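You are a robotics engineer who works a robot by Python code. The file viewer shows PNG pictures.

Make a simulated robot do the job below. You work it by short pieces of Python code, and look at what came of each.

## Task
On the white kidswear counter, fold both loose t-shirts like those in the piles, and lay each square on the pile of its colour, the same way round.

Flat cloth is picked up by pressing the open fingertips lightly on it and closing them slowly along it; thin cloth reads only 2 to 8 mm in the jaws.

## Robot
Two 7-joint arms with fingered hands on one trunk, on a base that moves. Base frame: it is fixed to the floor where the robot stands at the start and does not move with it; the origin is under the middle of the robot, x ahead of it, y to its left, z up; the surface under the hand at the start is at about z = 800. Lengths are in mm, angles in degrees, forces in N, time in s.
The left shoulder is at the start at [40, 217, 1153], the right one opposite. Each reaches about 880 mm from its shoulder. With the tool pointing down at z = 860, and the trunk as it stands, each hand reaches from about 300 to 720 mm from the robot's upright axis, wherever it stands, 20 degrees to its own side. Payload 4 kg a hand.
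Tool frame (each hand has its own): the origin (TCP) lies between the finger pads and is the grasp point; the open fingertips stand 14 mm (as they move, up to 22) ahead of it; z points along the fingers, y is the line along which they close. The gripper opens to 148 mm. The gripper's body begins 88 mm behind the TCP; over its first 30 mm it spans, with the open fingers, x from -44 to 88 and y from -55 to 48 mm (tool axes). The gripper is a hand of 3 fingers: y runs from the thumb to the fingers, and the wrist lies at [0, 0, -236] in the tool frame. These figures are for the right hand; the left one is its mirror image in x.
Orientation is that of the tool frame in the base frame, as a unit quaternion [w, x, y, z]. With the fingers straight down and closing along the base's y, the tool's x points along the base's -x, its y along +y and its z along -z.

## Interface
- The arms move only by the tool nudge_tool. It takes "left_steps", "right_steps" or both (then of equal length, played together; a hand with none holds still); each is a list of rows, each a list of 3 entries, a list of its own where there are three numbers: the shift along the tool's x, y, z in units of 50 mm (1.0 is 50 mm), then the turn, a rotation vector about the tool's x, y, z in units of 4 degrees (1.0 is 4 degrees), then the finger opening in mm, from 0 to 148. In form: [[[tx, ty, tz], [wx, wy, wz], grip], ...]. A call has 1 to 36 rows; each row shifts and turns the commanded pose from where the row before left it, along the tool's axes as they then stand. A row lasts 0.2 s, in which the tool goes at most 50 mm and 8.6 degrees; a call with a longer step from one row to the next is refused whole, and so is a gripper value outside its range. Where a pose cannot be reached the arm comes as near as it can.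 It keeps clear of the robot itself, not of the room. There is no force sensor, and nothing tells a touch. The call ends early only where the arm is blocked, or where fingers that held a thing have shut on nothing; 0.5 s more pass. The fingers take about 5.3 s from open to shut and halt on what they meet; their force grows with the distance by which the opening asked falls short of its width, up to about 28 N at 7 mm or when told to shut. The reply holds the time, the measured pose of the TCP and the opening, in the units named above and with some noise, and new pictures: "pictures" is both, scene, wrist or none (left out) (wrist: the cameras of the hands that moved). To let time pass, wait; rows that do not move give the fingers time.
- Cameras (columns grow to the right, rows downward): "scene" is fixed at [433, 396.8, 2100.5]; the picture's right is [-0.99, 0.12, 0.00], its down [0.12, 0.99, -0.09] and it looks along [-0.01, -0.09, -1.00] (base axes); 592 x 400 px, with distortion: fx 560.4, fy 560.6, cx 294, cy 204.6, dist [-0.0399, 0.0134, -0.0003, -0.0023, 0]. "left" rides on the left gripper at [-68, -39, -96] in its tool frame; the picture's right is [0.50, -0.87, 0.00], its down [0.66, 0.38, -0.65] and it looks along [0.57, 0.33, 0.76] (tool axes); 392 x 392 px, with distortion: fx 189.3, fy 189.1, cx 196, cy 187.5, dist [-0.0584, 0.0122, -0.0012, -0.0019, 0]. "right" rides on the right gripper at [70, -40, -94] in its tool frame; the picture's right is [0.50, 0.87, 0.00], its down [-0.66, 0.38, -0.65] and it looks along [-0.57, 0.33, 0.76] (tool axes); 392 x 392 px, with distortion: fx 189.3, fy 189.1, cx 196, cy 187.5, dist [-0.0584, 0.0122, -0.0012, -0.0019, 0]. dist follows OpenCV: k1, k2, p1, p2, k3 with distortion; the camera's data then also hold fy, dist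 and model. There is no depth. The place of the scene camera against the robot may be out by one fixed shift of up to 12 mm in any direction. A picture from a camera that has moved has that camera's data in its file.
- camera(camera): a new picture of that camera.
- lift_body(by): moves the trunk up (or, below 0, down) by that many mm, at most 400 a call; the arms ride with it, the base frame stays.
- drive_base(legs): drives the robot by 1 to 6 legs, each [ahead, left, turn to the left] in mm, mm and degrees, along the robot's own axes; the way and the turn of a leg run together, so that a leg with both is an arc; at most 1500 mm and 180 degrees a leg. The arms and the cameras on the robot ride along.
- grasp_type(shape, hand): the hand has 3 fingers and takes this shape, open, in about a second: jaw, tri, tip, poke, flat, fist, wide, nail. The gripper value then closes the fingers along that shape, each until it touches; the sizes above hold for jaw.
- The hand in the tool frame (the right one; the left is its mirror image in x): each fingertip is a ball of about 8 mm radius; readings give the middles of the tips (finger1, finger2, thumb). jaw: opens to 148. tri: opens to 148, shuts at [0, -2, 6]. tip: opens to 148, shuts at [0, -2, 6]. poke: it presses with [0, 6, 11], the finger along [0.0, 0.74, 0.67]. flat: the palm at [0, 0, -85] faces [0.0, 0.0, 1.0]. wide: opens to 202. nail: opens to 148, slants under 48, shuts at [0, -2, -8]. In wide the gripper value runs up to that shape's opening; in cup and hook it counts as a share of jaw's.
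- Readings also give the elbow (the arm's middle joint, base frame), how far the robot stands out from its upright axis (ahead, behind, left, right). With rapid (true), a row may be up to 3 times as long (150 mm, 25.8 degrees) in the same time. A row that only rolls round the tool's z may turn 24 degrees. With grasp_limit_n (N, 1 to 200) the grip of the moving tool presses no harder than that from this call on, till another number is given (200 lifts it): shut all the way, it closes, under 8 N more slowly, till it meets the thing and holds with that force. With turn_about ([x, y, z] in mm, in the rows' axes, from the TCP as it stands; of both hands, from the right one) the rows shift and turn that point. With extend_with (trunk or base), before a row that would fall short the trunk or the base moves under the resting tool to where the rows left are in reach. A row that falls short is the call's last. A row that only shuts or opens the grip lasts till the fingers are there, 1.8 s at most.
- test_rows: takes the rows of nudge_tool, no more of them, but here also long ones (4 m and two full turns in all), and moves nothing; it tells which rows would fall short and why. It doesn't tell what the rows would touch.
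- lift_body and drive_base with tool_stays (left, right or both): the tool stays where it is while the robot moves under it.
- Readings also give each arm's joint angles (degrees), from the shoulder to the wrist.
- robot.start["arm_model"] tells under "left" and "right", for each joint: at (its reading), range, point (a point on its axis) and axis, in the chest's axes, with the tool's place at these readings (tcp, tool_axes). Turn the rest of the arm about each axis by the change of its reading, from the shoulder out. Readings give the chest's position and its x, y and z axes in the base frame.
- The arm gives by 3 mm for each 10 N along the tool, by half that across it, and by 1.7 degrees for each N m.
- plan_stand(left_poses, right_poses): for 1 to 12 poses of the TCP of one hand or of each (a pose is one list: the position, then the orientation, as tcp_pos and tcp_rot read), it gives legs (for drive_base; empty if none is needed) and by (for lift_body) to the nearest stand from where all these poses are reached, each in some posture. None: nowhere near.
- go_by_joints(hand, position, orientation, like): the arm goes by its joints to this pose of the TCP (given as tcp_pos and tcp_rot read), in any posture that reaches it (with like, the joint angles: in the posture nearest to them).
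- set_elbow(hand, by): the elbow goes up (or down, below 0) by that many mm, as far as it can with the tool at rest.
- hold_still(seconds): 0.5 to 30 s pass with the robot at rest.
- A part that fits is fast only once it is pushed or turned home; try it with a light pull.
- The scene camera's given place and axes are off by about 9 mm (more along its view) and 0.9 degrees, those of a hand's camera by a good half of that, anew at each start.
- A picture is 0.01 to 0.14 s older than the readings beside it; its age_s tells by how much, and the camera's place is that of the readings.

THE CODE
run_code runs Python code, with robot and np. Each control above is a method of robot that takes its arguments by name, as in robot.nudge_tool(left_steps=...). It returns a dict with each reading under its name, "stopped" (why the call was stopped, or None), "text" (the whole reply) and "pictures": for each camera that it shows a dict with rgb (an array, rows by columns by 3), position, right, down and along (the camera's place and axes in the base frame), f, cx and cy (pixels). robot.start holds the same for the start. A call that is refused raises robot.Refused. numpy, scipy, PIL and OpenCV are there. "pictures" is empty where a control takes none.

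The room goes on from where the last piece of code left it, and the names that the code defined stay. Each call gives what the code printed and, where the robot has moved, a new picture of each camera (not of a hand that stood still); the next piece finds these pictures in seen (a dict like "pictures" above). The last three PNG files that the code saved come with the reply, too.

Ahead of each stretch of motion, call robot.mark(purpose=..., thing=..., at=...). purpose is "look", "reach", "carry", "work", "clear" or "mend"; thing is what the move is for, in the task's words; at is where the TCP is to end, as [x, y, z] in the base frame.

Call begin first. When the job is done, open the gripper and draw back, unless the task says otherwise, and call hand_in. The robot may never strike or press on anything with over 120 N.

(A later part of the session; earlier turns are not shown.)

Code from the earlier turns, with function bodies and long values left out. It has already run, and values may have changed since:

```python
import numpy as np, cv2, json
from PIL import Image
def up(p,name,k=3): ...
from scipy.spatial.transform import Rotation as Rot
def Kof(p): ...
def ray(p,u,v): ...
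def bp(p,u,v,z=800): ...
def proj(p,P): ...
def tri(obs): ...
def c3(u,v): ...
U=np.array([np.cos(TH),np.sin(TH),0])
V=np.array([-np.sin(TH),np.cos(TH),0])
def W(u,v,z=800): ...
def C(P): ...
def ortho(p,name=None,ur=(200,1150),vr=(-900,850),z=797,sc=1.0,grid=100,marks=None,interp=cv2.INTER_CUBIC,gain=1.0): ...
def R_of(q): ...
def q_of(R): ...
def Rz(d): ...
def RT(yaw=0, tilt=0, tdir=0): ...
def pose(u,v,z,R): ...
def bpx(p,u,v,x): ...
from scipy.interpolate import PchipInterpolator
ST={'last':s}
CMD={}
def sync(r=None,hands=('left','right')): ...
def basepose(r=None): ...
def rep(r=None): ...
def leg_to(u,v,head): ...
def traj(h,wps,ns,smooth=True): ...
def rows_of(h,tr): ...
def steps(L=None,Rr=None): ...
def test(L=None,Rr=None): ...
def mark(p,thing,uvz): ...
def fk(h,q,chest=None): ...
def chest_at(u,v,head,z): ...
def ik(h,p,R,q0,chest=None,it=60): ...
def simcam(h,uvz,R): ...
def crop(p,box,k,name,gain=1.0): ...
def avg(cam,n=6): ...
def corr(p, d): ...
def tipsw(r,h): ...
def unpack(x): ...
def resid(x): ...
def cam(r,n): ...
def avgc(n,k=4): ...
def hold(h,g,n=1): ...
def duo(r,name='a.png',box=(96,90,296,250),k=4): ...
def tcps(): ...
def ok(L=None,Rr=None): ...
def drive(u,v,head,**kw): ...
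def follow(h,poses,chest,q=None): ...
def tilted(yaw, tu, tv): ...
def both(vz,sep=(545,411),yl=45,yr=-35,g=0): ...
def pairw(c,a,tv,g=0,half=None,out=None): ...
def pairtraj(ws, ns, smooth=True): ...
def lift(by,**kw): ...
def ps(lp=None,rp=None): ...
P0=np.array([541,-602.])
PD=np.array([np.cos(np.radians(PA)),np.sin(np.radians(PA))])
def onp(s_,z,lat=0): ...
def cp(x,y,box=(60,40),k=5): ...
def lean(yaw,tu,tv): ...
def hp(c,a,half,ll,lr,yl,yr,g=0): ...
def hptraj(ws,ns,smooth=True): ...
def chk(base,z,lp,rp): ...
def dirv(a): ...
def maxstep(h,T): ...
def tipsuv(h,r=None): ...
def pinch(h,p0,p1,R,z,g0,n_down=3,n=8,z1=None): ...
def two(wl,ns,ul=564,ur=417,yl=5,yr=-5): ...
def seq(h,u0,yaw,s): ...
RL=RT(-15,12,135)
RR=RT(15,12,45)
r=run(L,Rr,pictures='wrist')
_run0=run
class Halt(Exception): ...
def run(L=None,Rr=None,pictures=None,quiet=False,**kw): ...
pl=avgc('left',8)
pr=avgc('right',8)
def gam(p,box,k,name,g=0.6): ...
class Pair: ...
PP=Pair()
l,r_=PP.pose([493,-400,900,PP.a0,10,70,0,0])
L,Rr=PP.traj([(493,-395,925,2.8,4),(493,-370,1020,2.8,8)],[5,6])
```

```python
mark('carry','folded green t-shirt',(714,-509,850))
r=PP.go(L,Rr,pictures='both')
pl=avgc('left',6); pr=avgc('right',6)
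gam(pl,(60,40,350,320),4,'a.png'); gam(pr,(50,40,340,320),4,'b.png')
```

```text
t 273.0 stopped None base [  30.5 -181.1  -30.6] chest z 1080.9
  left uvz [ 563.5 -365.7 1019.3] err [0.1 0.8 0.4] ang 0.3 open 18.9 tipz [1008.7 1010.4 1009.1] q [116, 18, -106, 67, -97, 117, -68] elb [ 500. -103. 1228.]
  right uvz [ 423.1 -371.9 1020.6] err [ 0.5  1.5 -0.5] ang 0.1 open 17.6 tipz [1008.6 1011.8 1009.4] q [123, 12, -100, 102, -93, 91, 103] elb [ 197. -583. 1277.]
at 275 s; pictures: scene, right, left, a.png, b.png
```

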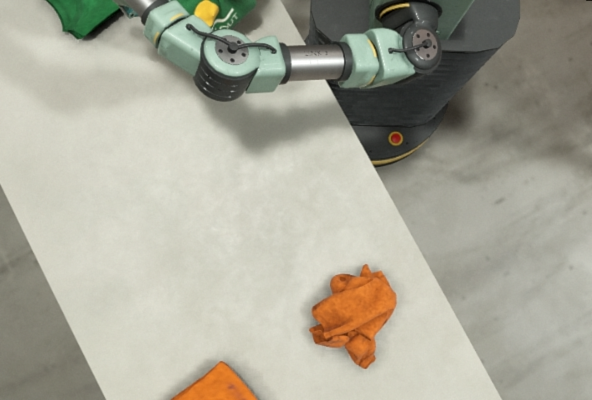

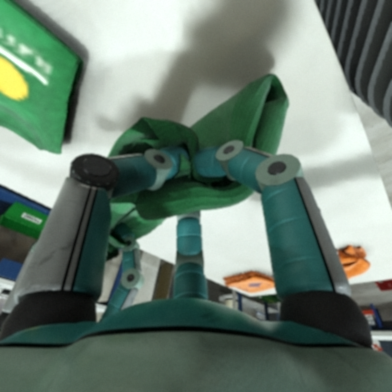

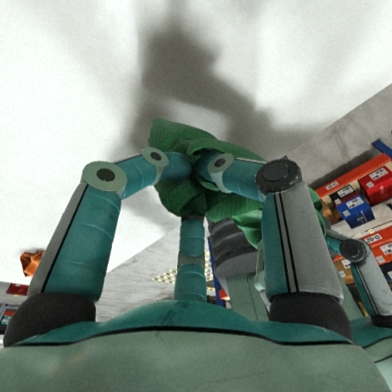

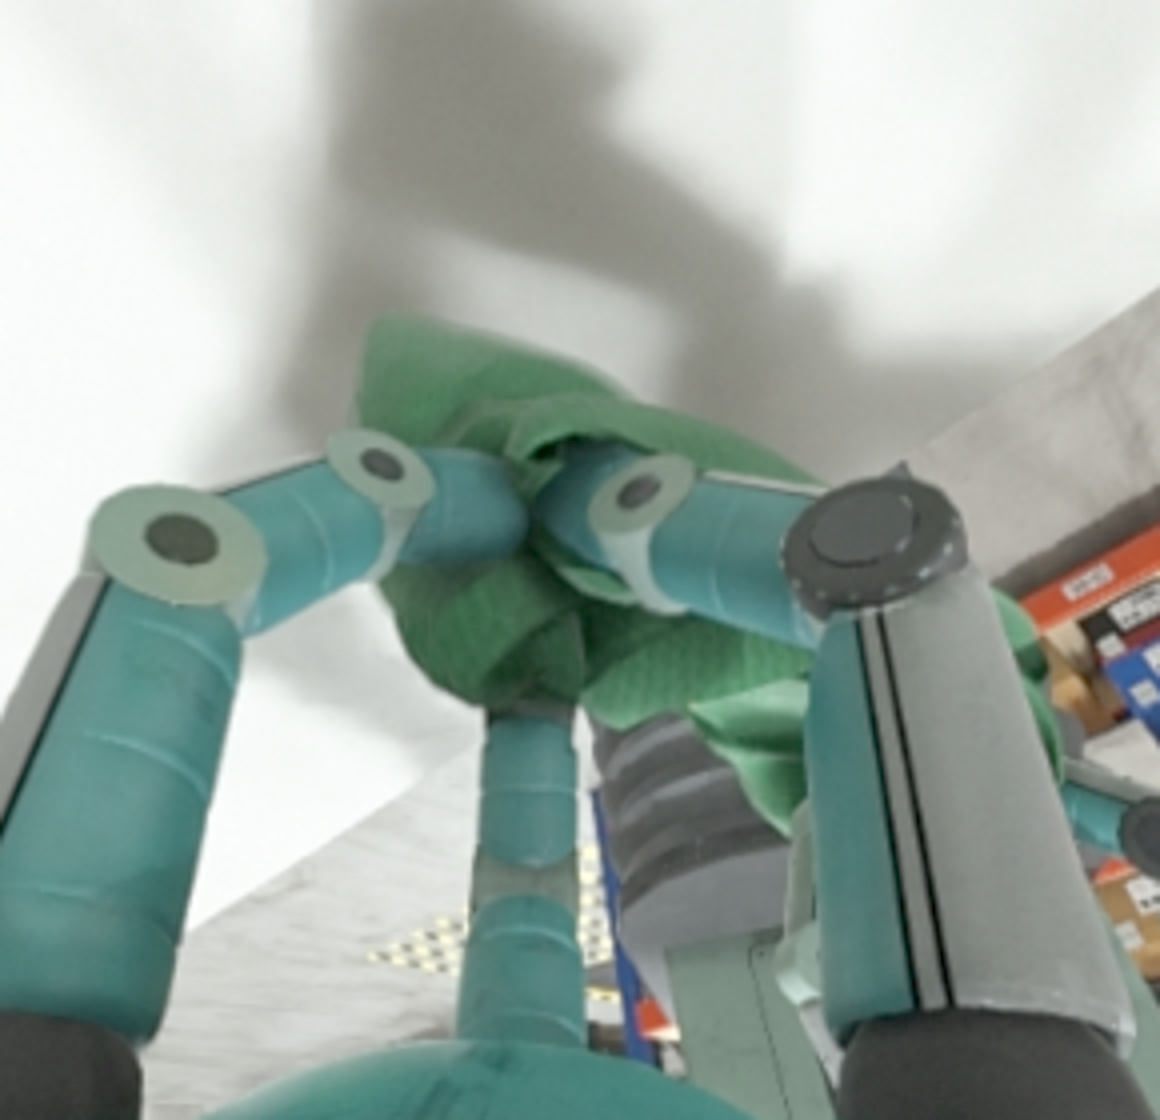

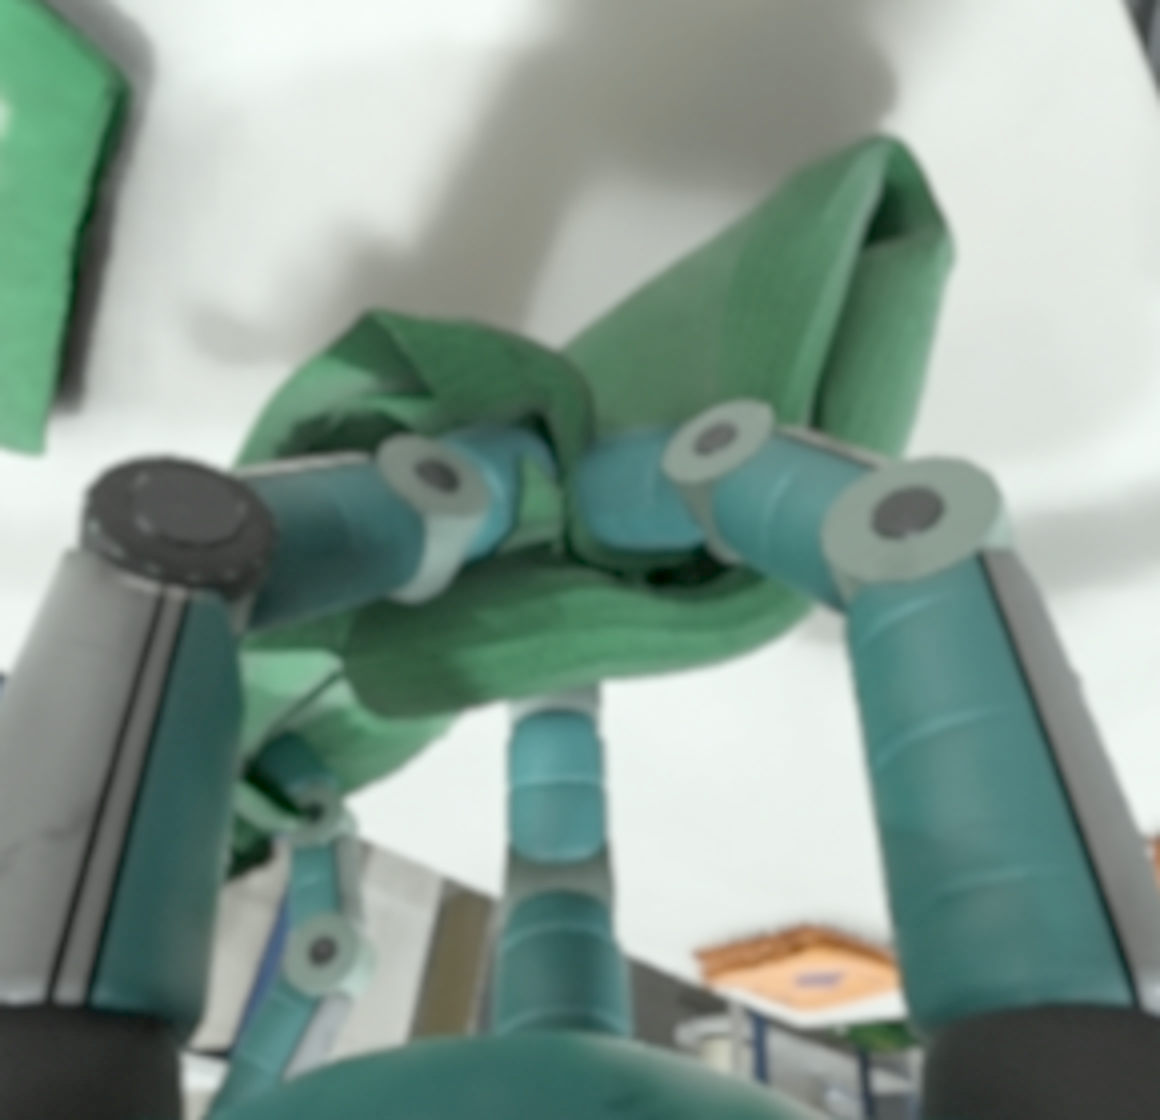

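```python
for z in (820,835,850):
    print(z,'near',C(bp(pr,273,75,z)).round(),C(bp(pr,288,102,z)).round(),'far',C(bp(pl,155,119,z)).round(),C(bp(pl,149,140,z)).round())
p=avgc('scene',6); gam(p,(120,0,300,90),7,'a.png',0.7)
ortho(p,'b.png',ur=(300,680),vr=(-500,-200),z=850,sc=2.5,grid=50,marks=tcps(),gain=1.3)
```

```text
820 near [ 362. -316.  820.] [ 364. -269.  820.] far [ 554. -296.  820.] [ 539. -258.  820.]
835 near [ 362. -322.  835.] [ 364. -277.  835.] far [ 558. -303.  835.] [ 544. -267.  835.]
850 near [ 361. -327.  850.] [ 363. -286.  850.] far [ 562. -309.  850.] [ 548. -275.  850.]
at 275 s; pictures: a.png, b.png
```

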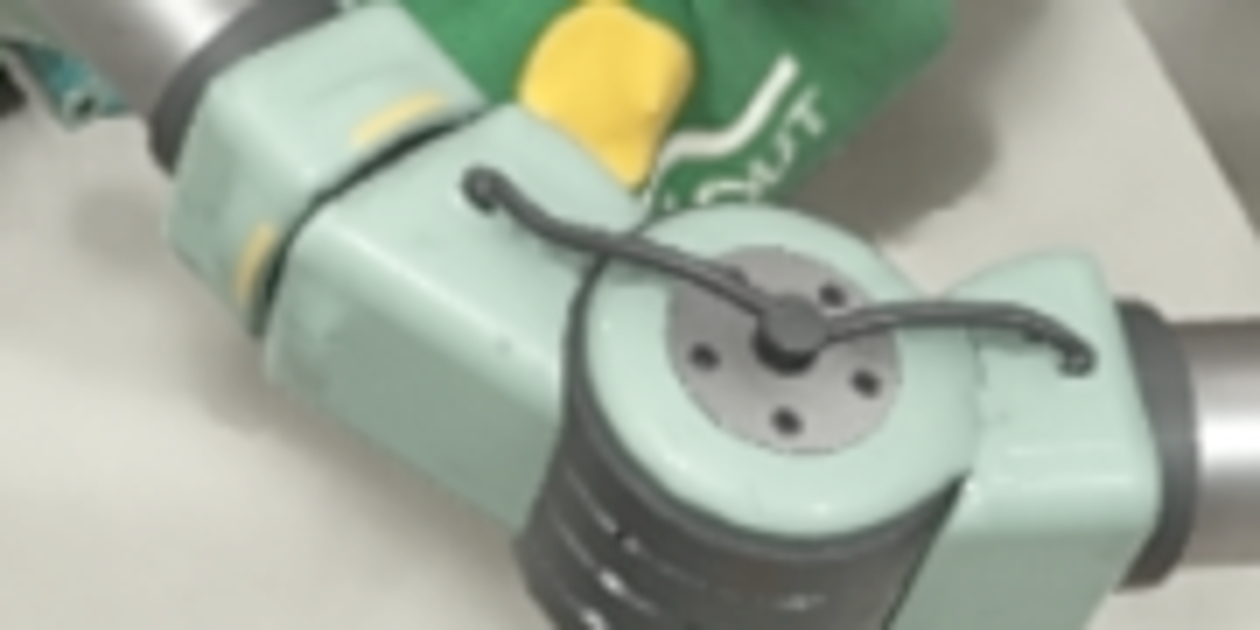

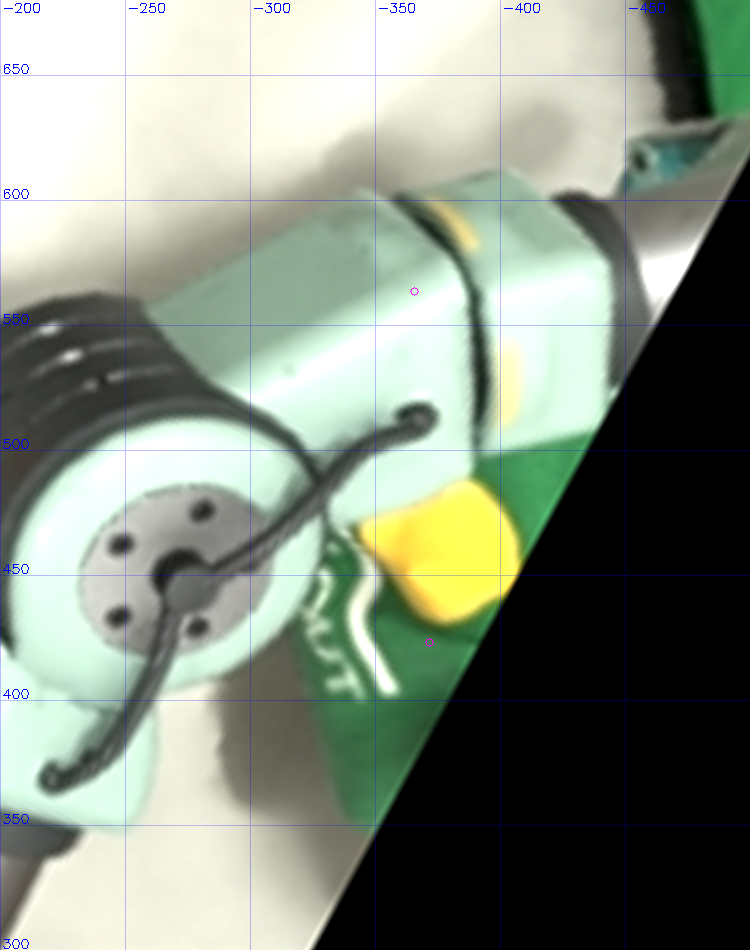

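```python
GP=dict(A0=-77.,Rl=PP.Rl,Rr=PP.Rr,sl=199.,sr=170.,ll=79.,lr=-62.)
def pk(x,G=None):
    # x: fold-edge centre u,v,z; packet azimuth A; raise angle phi; hand pitch; length scale; extra s (left,right)
    G=G or GP
    F=np.array(x[:3]); A=np.radians(x[3]); ph=np.radians(x[4]); k=x[6] if len(x)>6 else 1
    ax=np.array([np.cos(A),np.sin(A),0]); la=np.array([-np.sin(A),np.cos(A),0]); e=ax*np.cos(ph)+np.array([0,0,np.sin(ph)])
    Rp=Rot.from_rotvec(-(la[0]*U+la[1]*V)*np.radians(x[5])).as_matrix()@Rz(x[3]-G['A0'])
    return (F+G['ll']*la+k*G['sl']*e,Rp@G['Rl']),(F+G['lr']*la+k*G['sr']*e,Rp@G['Rr'])
def pktraj(xs,ns,g=0,G=None,x0=None):
    # blends from the present poses; dense in packet parameters
    X=np.array([x0 if x0 is not None else PK['x']]+[list(x)+[1]*(7-len(x)) for x in xs],float); T=np.concatenate([[0],np.cumsum(ns)]); t=np.arange(1,T[-1]+1)
    Y=PchipInterpolator(T,X,axis=0)(t) if len(X)>2 else np.stack([np.interp(t,T,X[:,i]) for i in range(7)],1)
    s0=pk(X[0],G); out=[]
    for i,h in enumerate(('left','right')):
        dp=C(CMD[h][0])-s0[i][0]; dr=Rot.from_matrix(CMD[h][1]@s0[i][1].T).as_rotvec(); o=[]
        for y,tt in zip(Y,t):
            w=max(0,1-tt/ns[0]); p,R=pk(y,G)[i]
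            o.append((W(*(p+w*dp)),Rot.from_rotvec(dr*w).as_matrix()@R,float(g)))
        out.append(o)
    PK['nxt']=list(Y[-1]); return out
PK={'x':[483,-320,842,-87,75,8,1]}
print([a[0].round() for a in pk(PK['x'])],tcps())
Fp=np.array(onp(-5,0)[:2]); print(Fp)
b1=np.array([32,-612]); rel=Rz(-2)[:2,:2]@(Fp-b1); Fnow=np.array([30.5,-181.2])+Rz(-30.6)[:2,:2]@rel; print(rel,Fnow)
L,Rr=pktraj([(478,-350,868,-70,75,8),(Fnow[0],Fnow[1],875,8-32.6,75,10)],[5,9])
print(ok(L,Rr),maxstep('left',L),maxstep('right',Rr),C(L[-1][0]),C(Rr[-1][0]))
for ph,pt in ((75,10),(45,18),(5,25)):
    a=pk([*onp(5,845),8,ph,pt]); print(ph,a[0][0].round(),a[1][0].round(),chk((32,-612,2),1081,[a[0]],[a[1]]))
```

```text
[array([ 565., -367., 1034.]), array([ 423., -367., 1006.])] [array([ 563.50595421, -365.72484133, 1019.3       ]), array([ 423.06730517, -371.90835605, 1020.6       ])]
[ 536.04865966 -602.6958655 ]
[504.06631644  -8.29257787] [ 460.14979738 -444.92840164]
OK (np.float64(10.1), np.float64(6.0)) (np.float64(13.4), np.float64(6.0)) [ 539.86617665 -394.53928705 1067.21923943] [ 474.34608392 -519.61707791 1039.20739047]
75 [ 586. -516. 1037.] [ 598. -657. 1009.] [([115, 18, -99, 71, -100, 112, -6], np.float64(0.0)), ([116, 19, -107, 75, -88, 96, 13], np.float64(0.0))]
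45 [ 674. -503.  986.] [ 674. -646.  965.] [([108, 13, -101, 56, -105, 102, -13], np.float64(0.0)), ([109, 15, -108, 63, -91, 86, 10], np.float64(0.1))]
5 [ 731. -495.  862.] [ 722. -639.  860.] [([94, 11, -99, 49, -111, 84, -9], np.float64(0.1)), ([98, 13, -109, 59, -96, 69, 15], np.float64(0.0))]
at 275 s; pictures: scene
```

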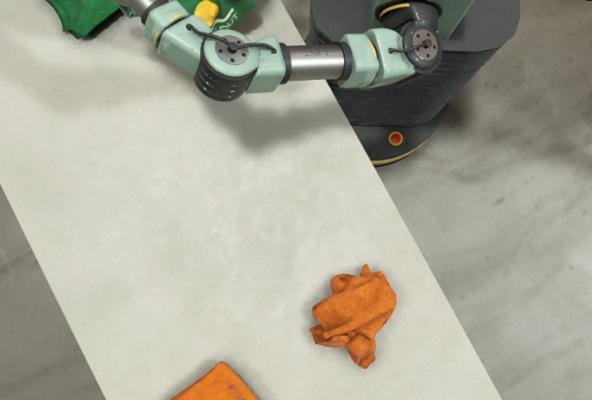

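```python
r=run(L,Rr); PK['x']=PK['nxt']
b0=np.array(basepose(ST['last']))
r=drive(32,-612,2)
b1=np.array(basepose(r)); 
Fn=b1[:2]+Rz(b1[2]-b0[2])[:2,:2]@(np.array(PK['x'][:2])-b0[:2]); PK['x'][:2]=list(Fn); PK['x'][3]+=b1[2]-b0[2]; print(PK)
pl=avgc('left',6); pr=avgc('right',6)
gam(pl,(0,0,392,320),3,'a.png',0.75); gam(pr,(0,0,392,320),3,'b.png',0.75)
PILE=[(541,-602),(650,-586),(777,-514),(793,-620),(752,-479),(777,-670),(538,-510),(565,-698)]
a=ortho(pl,None,ur=(480,850),vr=(-760,-420),z=828,sc=2,grid=50,marks=PILE,gain=1.2)
b=ortho(pr,None,ur=(480,850),vr=(-760,-420),z=828,sc=2,grid=50,marks=PILE,gain=1.2)
Image.fromarray(np.hstack([a,b])).save('c.png')
```

```text
t 278.5 stopped None base [  30.5 -181.2  -30.6] chest z 1081.0
  left uvz [ 539.6 -394.3 1067.2] err [-0.2  0.3 -0. ] ang 0.3 open 15.3 tipz [1056.8 1056.7 1057.3] q [119, 18, -99, 72, -99, 114, -7] elb [ 491.  -99. 1250.]
  right uvz [ 474.8 -519.  1039. ] err [ 0.4  0.6 -0.2] ang 0.4 open 17.4 tipz [1027.  1030.4 1028.2] q [119, 21, -105, 77, -88, 99, 14] elb [ 173. -632. 1248.]
t 281.6 stopped None base [  35.5 -629.1    3.4] chest z 1081.0
  left uvz [ 576.7 -523.9 1067.6] err [0. 0. 0.] ang 0.0 open 13.3 tipz [1057.2 1057.  1055.9] q [119, 18, -99, 72, -98, 114, -7] elb [ 371. -308. 1250.]
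  right uvz [ 591.9 -663.7 1039.6] err [0. 0. 0.] ang 0.0 open 17.2 tipz [1029.  1031.  1029.2] q [119, 21, -105, 77, -88, 99, 14] elb [ 404. -928. 1248.]
{'x': [np.float64(539.1726021104936), np.float64(-607.4853303483532), np.float64(875.0000000000001), np.float64(9.399999999999995), np.float64(75.0), np.float64(10.0), np.float64(1.0)], 'nxt': [np.float64(539.1726021104936), np.float64(-607.4853303483532), np.float64(875.0000000000001), np.float64(9.399999999999995), np.float64(75.0), np.float64(10.0), np.float64(1.0)]}
at 284 s; pictures: scene, right, left, a.png, b.png, c.png
```

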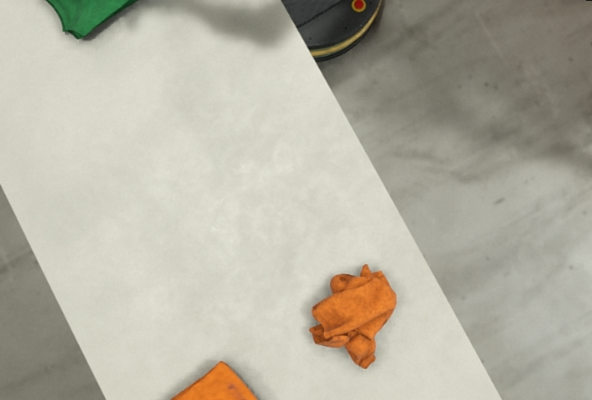

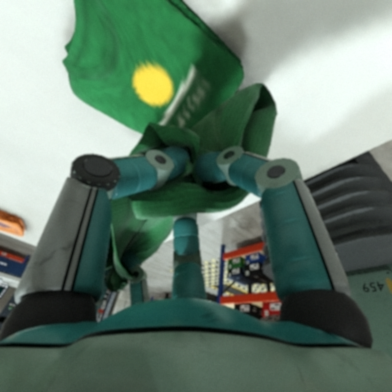

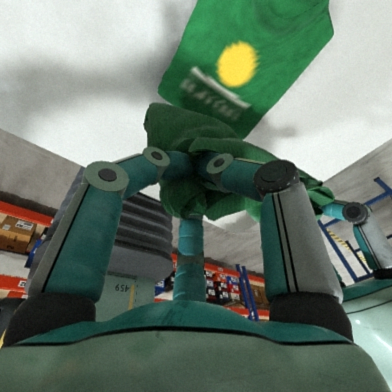

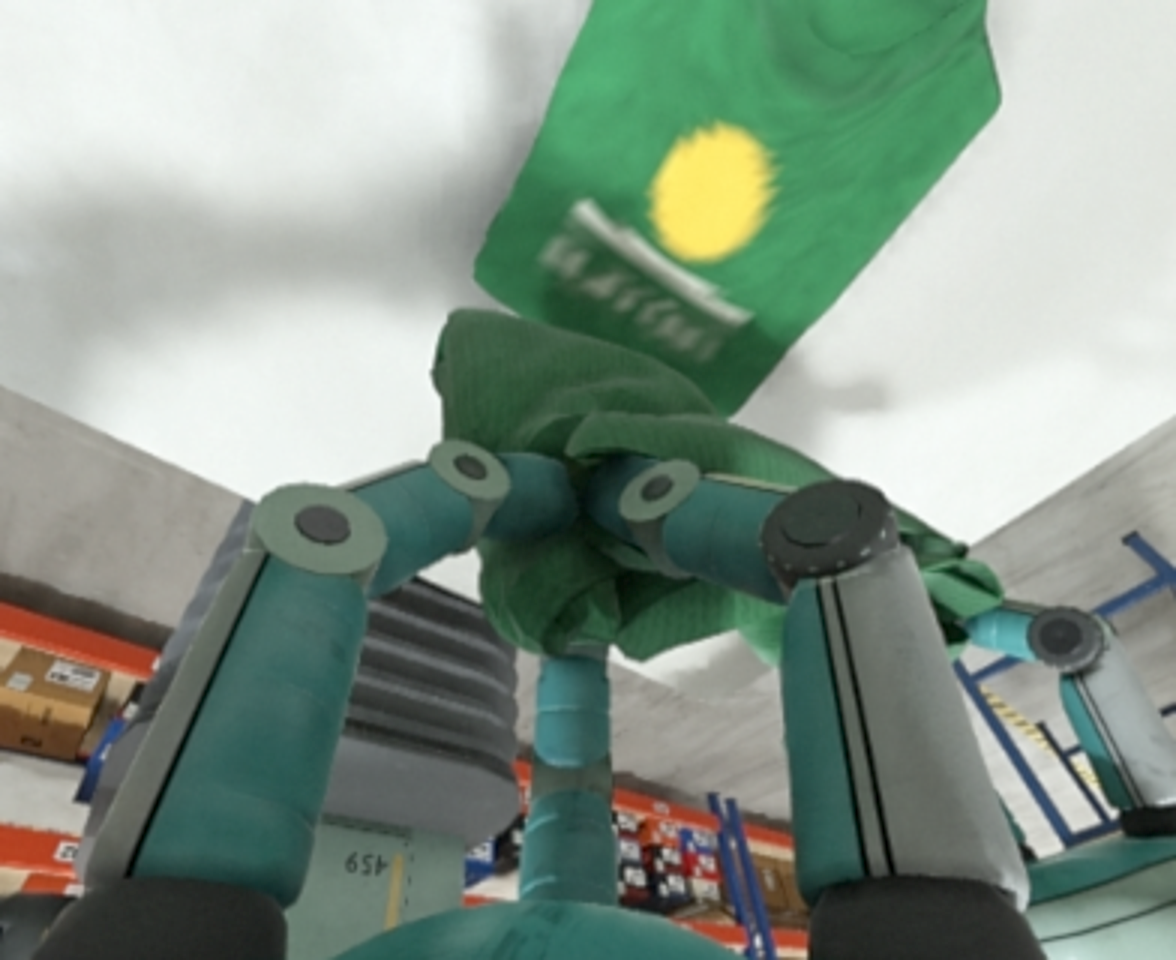

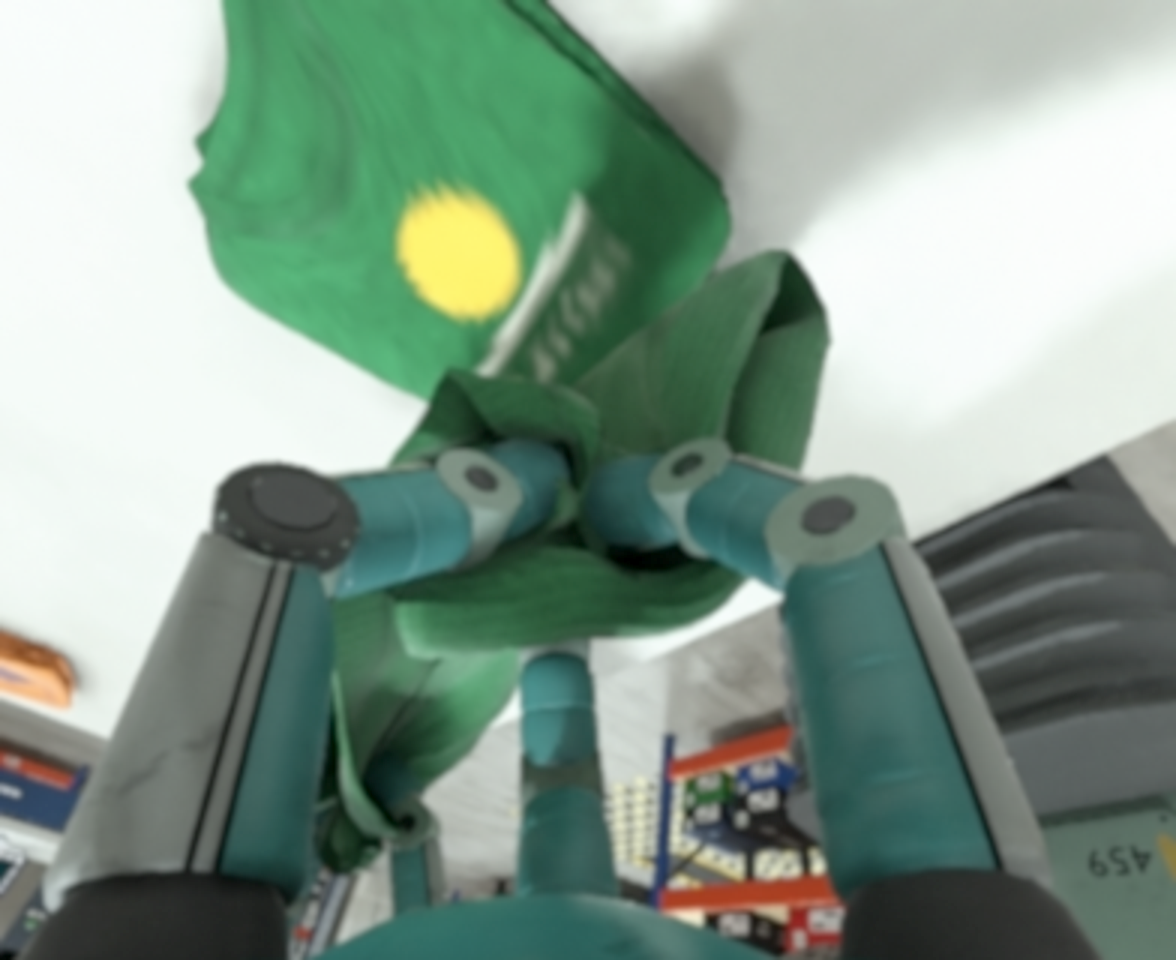

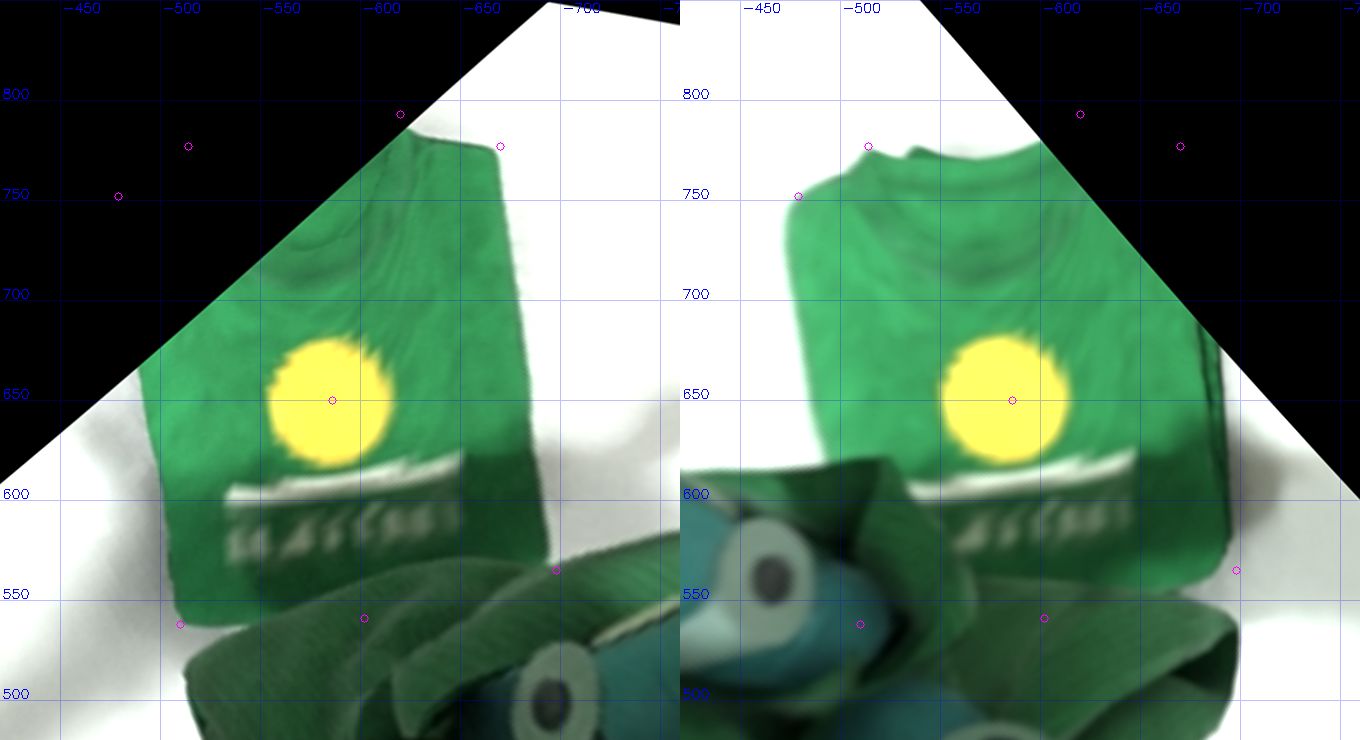

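```python
def onpile(P):
    d=np.array(P[:2])-P0; return np.round([d@PD, d@np.array([-PD[1],PD[0]]),P[2]],0)
print(P0,PD)
for z in (870,885,900):
    print(z,'right corner',onpile(C(bp(pr,260,84,z))),onpile(C(bp(pr,276,112,z))),'left corner',onpile(C(bp(pl,152,104,z))),onpile(C(bp(pl,145,124,z))), 'dist',np.linalg.norm(C(bp(pr,260,84,z))-tcps()[1]).round(),np.linalg.norm(C(bp(pl,152,104,z))-tcps()[0]).round())
print([onpile(t) for t in tcps()],[onpile((*m,0)) for m in PILE])
```

```text
[ 541. -602.] [0.99026807 0.1391731 ]
870 right corner [  -2. -101.  870.] [-44. -89. 870.] left corner [  4.  93. 870.] [-30.  90. 870.] dist 178.0 203.0
885 right corner [   3. -104.  885.] [-37. -92. 885.] left corner [ 10.  94. 885.] [-23.  91. 885.] dist 163.0 188.0
900 right corner [   7. -106.  900.] [-30. -96. 900.] left corner [ 15.  96. 900.] [-16.  93. 900.] dist 149.0 172.0
[array([  46.,   72., 1068.]), array([  42.,  -68., 1040.])] [array([0., 0., 0.]), array([110.,   1.,   0.]), array([246.,  54.,   0.]), array([247., -53.,   0.]), array([226.,  92.,   0.]), array([ 224., -100.,    0.]), array([10., 92.,  0.]), array([ 10., -98.,   0.])]
at 284 s; pictures: none, as the robot has not moved
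```

```python
def Fp_(s,z,lat=-3): return list(onp(s,z,lat))
L,Rr=pktraj([Fp_(8,843)+[8,72,12,1],Fp_(6,843)+[8,45,17,.96],Fp_(5,845)+[8,20,20,.97],Fp_(5,846)+[8,6,20,1]],[4,6,6,4])
print(ok(L,Rr),maxstep('left',L),maxstep('right',Rr),C(L[-1][0]),C(Rr[-1][0]))
if ok(L,Rr)=='OK':
    r=run(L,Rr,pictures='both'); PK['x']=PK['nxt']
    pl=avgc('left',4); pr=avgc('right',4)
    gam(pl,(40,20,392,300),3,'a.png',0.7); gam(pr,(0,20,352,300),3,'b.png',0.7)
    ortho(avgc('scene'),'c.png',ur=(550,850),vr=(-700,-400),z=835,sc=2.5,grid=50,marks=PILE,gain=1.3)
```

```text
OK (np.float64(18.4), np.float64(0.9)) (np.float64(15.7), np.float64(0.9)) [ 731.35799672 -498.50003274  866.80116419] [ 722.42094894 -642.14174062  863.76983876]
t 292.7 stopped None base [  35.4 -629.3    3.4] chest z 1081.0
  left uvz [ 732.4 -500.   868.9] err [ 1.1 -1.5  2.1] ang 0.3 open 12.6 tipz [857.6 856.7 859. ] q [96, 7, -102, 40, -105, 90, -20] elb [ 426. -373. 1111.]
  right uvz [ 722.8 -643.4  864.6] err [ 0.4 -1.2  0.8] ang 0.4 open 17.2 tipz [853.4 856.7 856.2] q [98, 11, -106, 54, -96, 77, 10] elb [ 452. -866. 1122.]
at 294 s; pictures: scene, right, left, a.png, b.png, c.png
```

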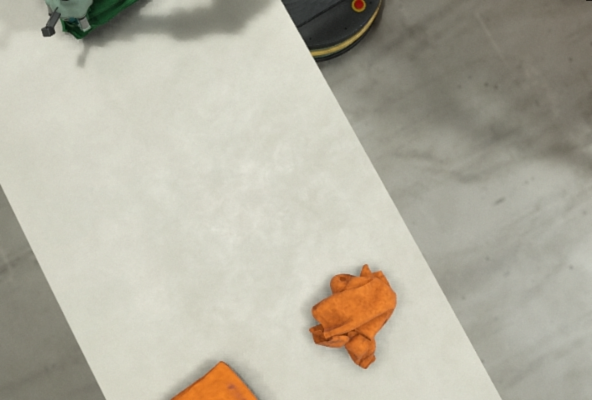

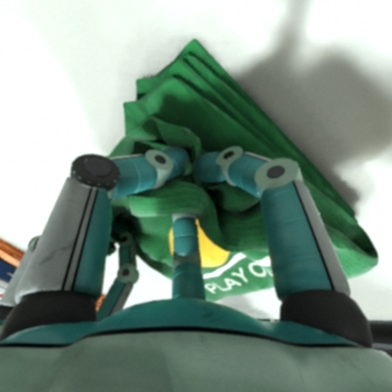

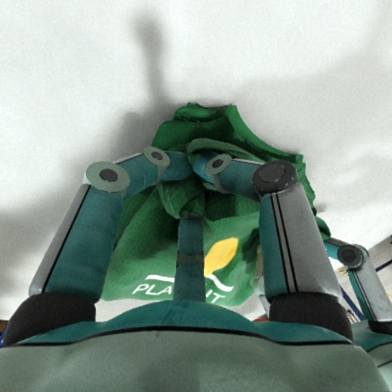

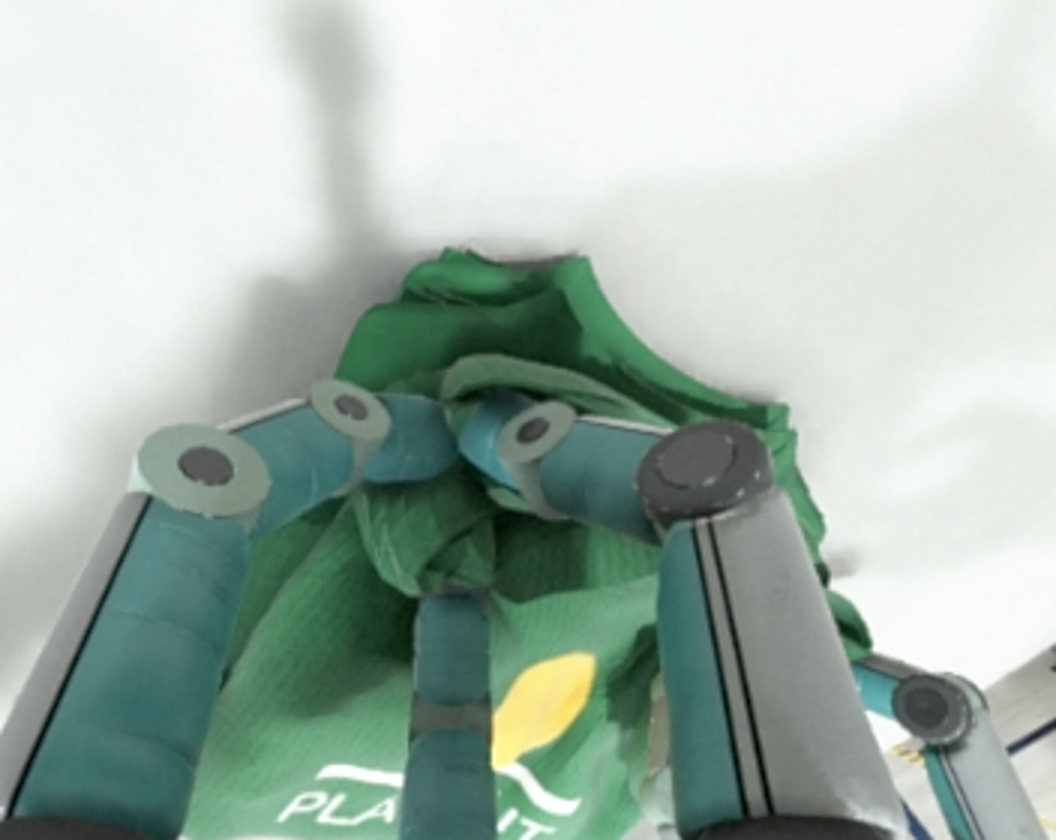

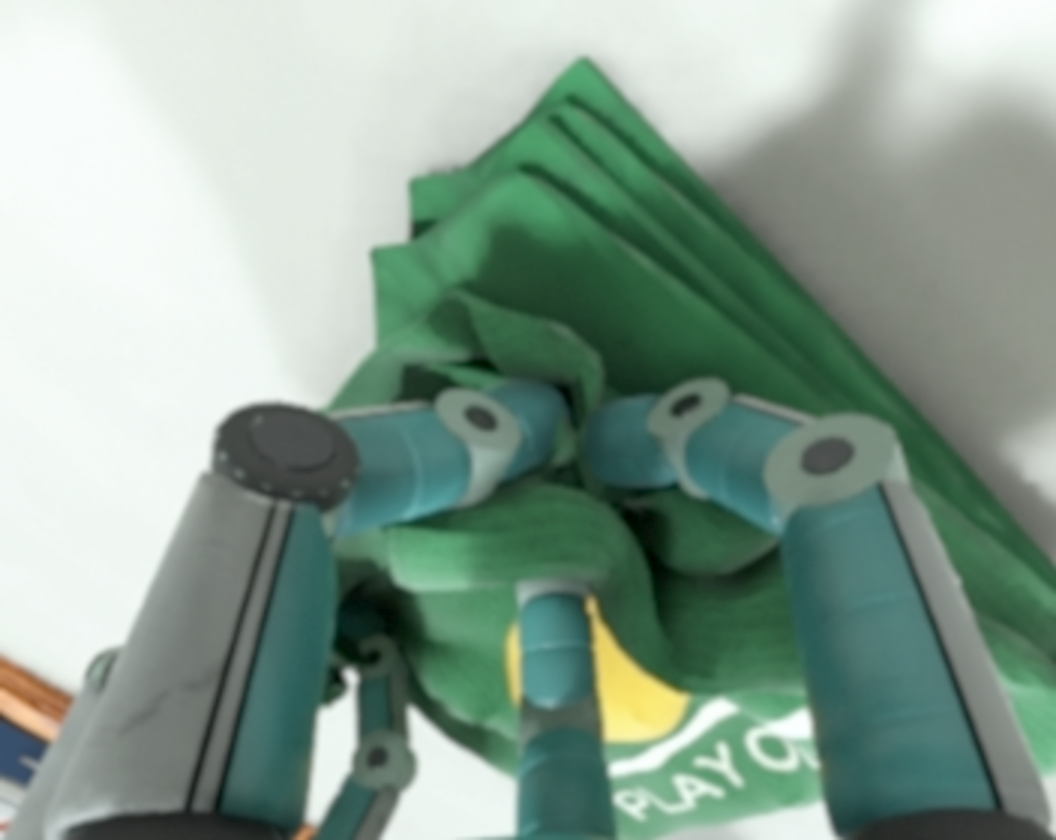

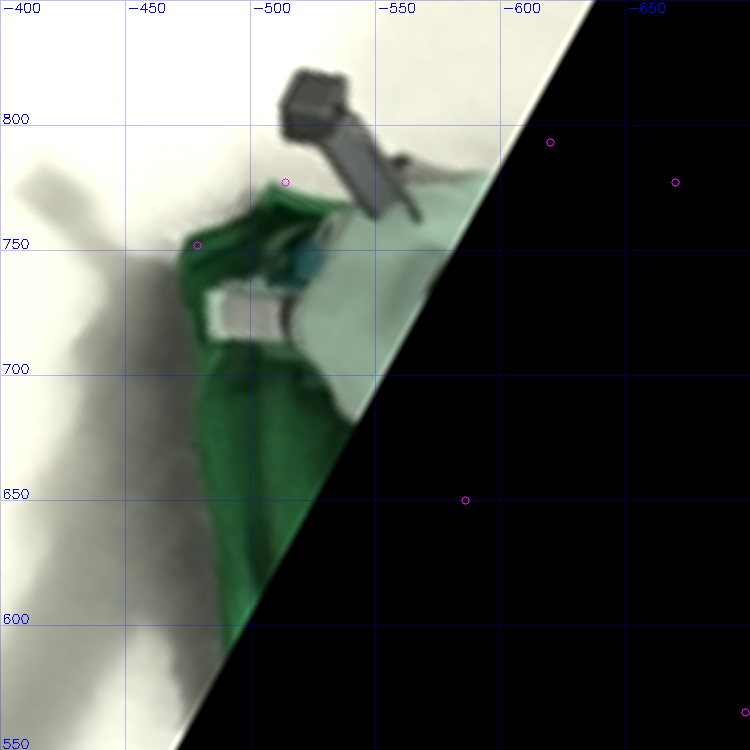

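```python
t=tri([(pl,140,288.7),(pr,210.7,288.7)]); print(t)
T=t[0] if isinstance(t,tuple) else t
print('P',onpile(C(T)) if abs(T[1])<2000 else T)
a=ortho(pl,None,ur=(480,850),vr=(-760,-420),z=858,sc=2,grid=50,marks=PILE,gain=1.5)
b=ortho(pr,None,ur=(480,850),vr=(-760,-420),z=858,sc=2,grid=50,marks=PILE,gain=1.5)
Image.fromarray(np.hstack([a,b])).save('c.png')
gam(pl,(80,220,280,330),6,'a.png',0.7); gam(pr,(180,200,392,320),6,'b.png',0.7)
```

```text
(array([ 754.3390881 , -280.27072405,  869.58089917]), [np.float64(0.4188082098276042), np.float64(0.41880820982776557)])
P [ 68.  57. 870.]
at 294 s; pictures: c.png, a.png, b.png
```

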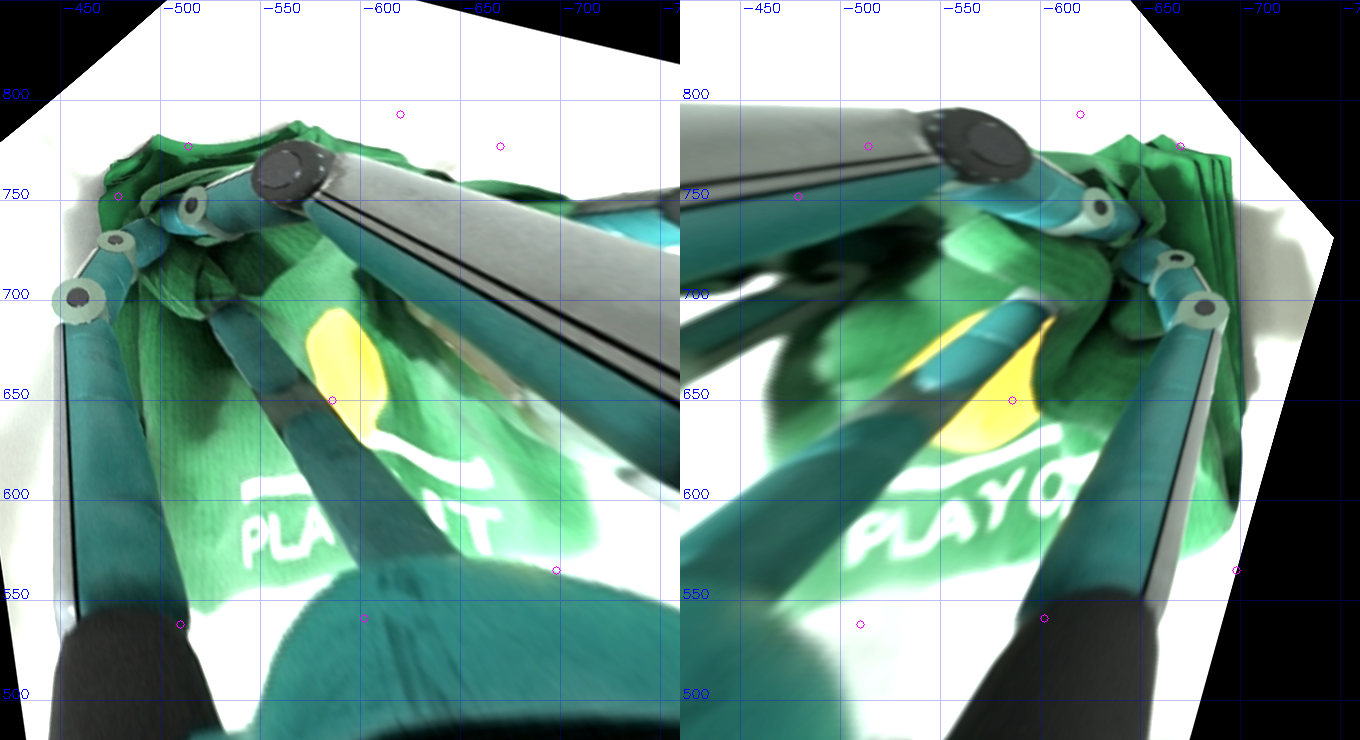

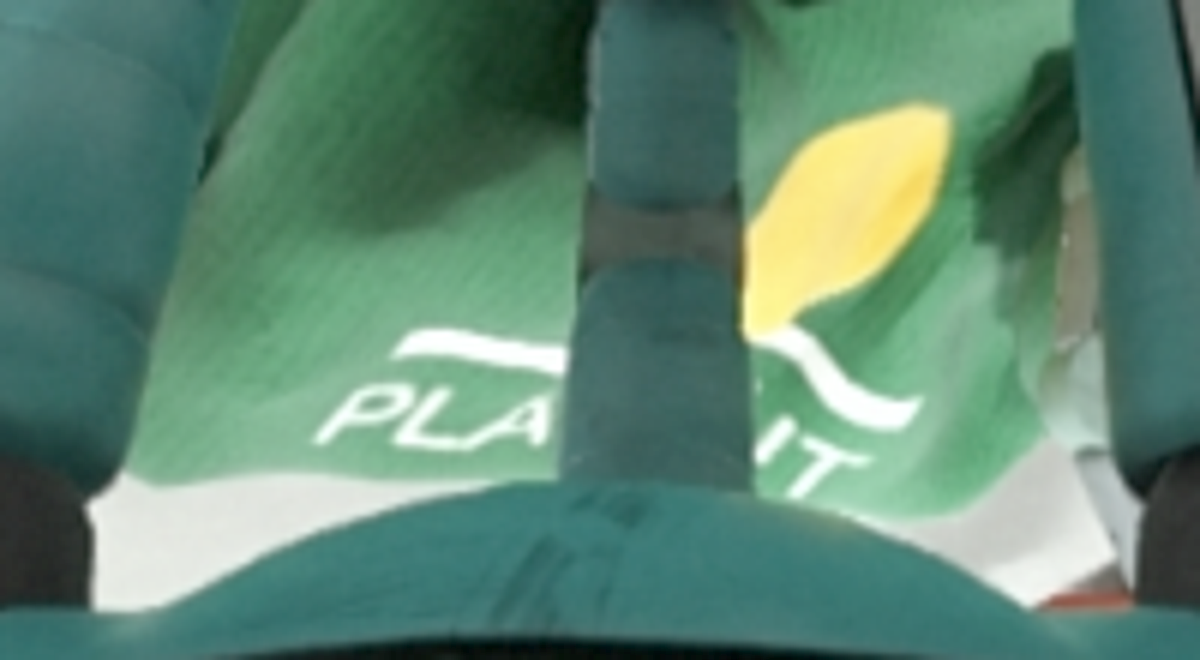

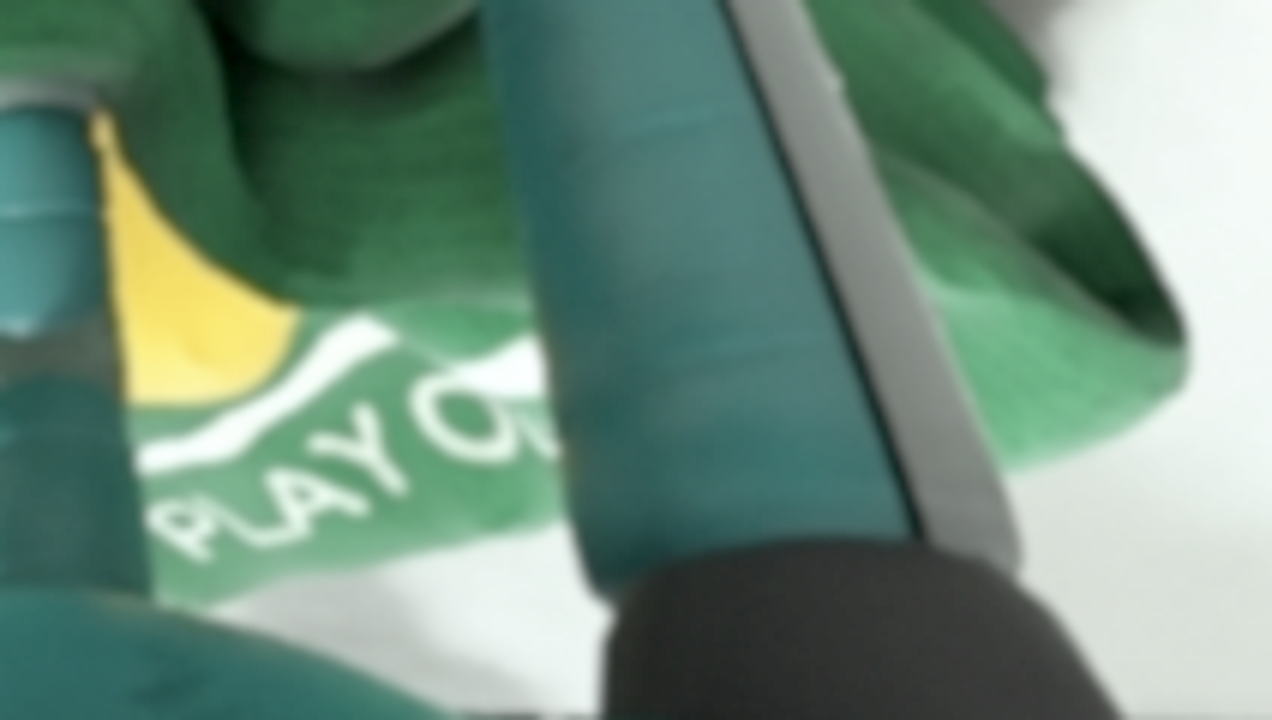

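```python
for nm,a,b in (('Pbot',(133.3,293.3),(213.3,292.5)),('Lcorner',(146.3,293.3),(221.7,290.8)),('Aapex',(167.5,285.8),(226.7,277.5))):
    X,res=tri([(pl,*a),(pr,*b)]); print(nm,onpile(C(X)),np.round(res,1))
for z in (840,850,860): print(z,'right corner',onpile(C(bp(pr,378,258,z))),onpile(C(bp(pr,372,245,z))),'left corner',onpile(C(bp(pl,104,300,z))))
print('pile P bottom',onpile((568,-537,0)),'white line',onpile((603,-535,0)))
```

```text
Pbot [ 60.  61. 871.] [0.7 0.7]
Lcorner [ 59.  47. 869.] [0.3 0.3]
Aapex [ 70.  27. 863.] [1.5 1.5]
840 right corner [  8. -94. 840.] [ 27. -99. 840.] left corner [-25.  74. 840.]
850 right corner [ 25. -99. 850.] [  42. -103.  850.] left corner [ -4.  78. 850.]
860 right corner [  41. -103.  860.] [  57. -107.  860.] left corner [ 17.  81. 860.]
pile P bottom [36. 61.  0.] white line [71. 58.  0.]
at 294 s; pictures: none, as the robot has not moved
```

```python
mark('mend','folded green t-shirt',onp(186,862,76))
L,Rr=pktraj([Fp_(6,845)+[8,40,17,.97],Fp_(2,853)+[8,72,12,1],Fp_(-13,847)+[8,74,12,1],Fp_(-14,843)+[8,45,17,.96],Fp_(-14,845)+[8,20,18,.97],Fp_(-14,844)+[8,5,16,1]],[5,5,3,6,6,4])
print(ok(L,Rr),maxstep('left',L),maxstep('right',Rr),C(L[-1][0]),C(Rr[-1][0]))
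if ok(L,Rr)=='OK':
    r=run(L,Rr,pictures='both'); PK['x']=PK['nxt']
    pl=avgc('left',3); pr=avgc('right',3)
    gam(pl,(80,220,280,330),6,'a.png',0.7); gam(pr,(180,200,392,320),6,'b.png',0.7)
```

```text
OK (np.float64(29.2), np.float64(1.3)) (np.float64(25.2), np.float64(1.3)) [ 712.87255152 -501.09799264  861.34399281] [ 703.88746456 -644.74645198  858.81647627]
t 300.1 stopped None base [  35.4 -629.3    3.4] chest z 1081.1
  left uvz [ 714.  -503.9  865.6] err [ 1.1 -2.8  4.3] ang 0.4 open 9.5 tipz [854.2 852.2 855. ] q [96, 8, -103, 42, -103, 93, -19] elb [ 426. -369. 1112.]
  right uvz [ 704.3 -645.9  860.8] err [ 0.4 -1.2  2. ] ang 0.5 open 17.2 tipz [849.9 852.9 851.7] q [98, 12, -106, 56, -95, 80, 10] elb [ 452. -871. 1122.]
at 301 s; pictures: scene, right, left, a.png, b.png
```

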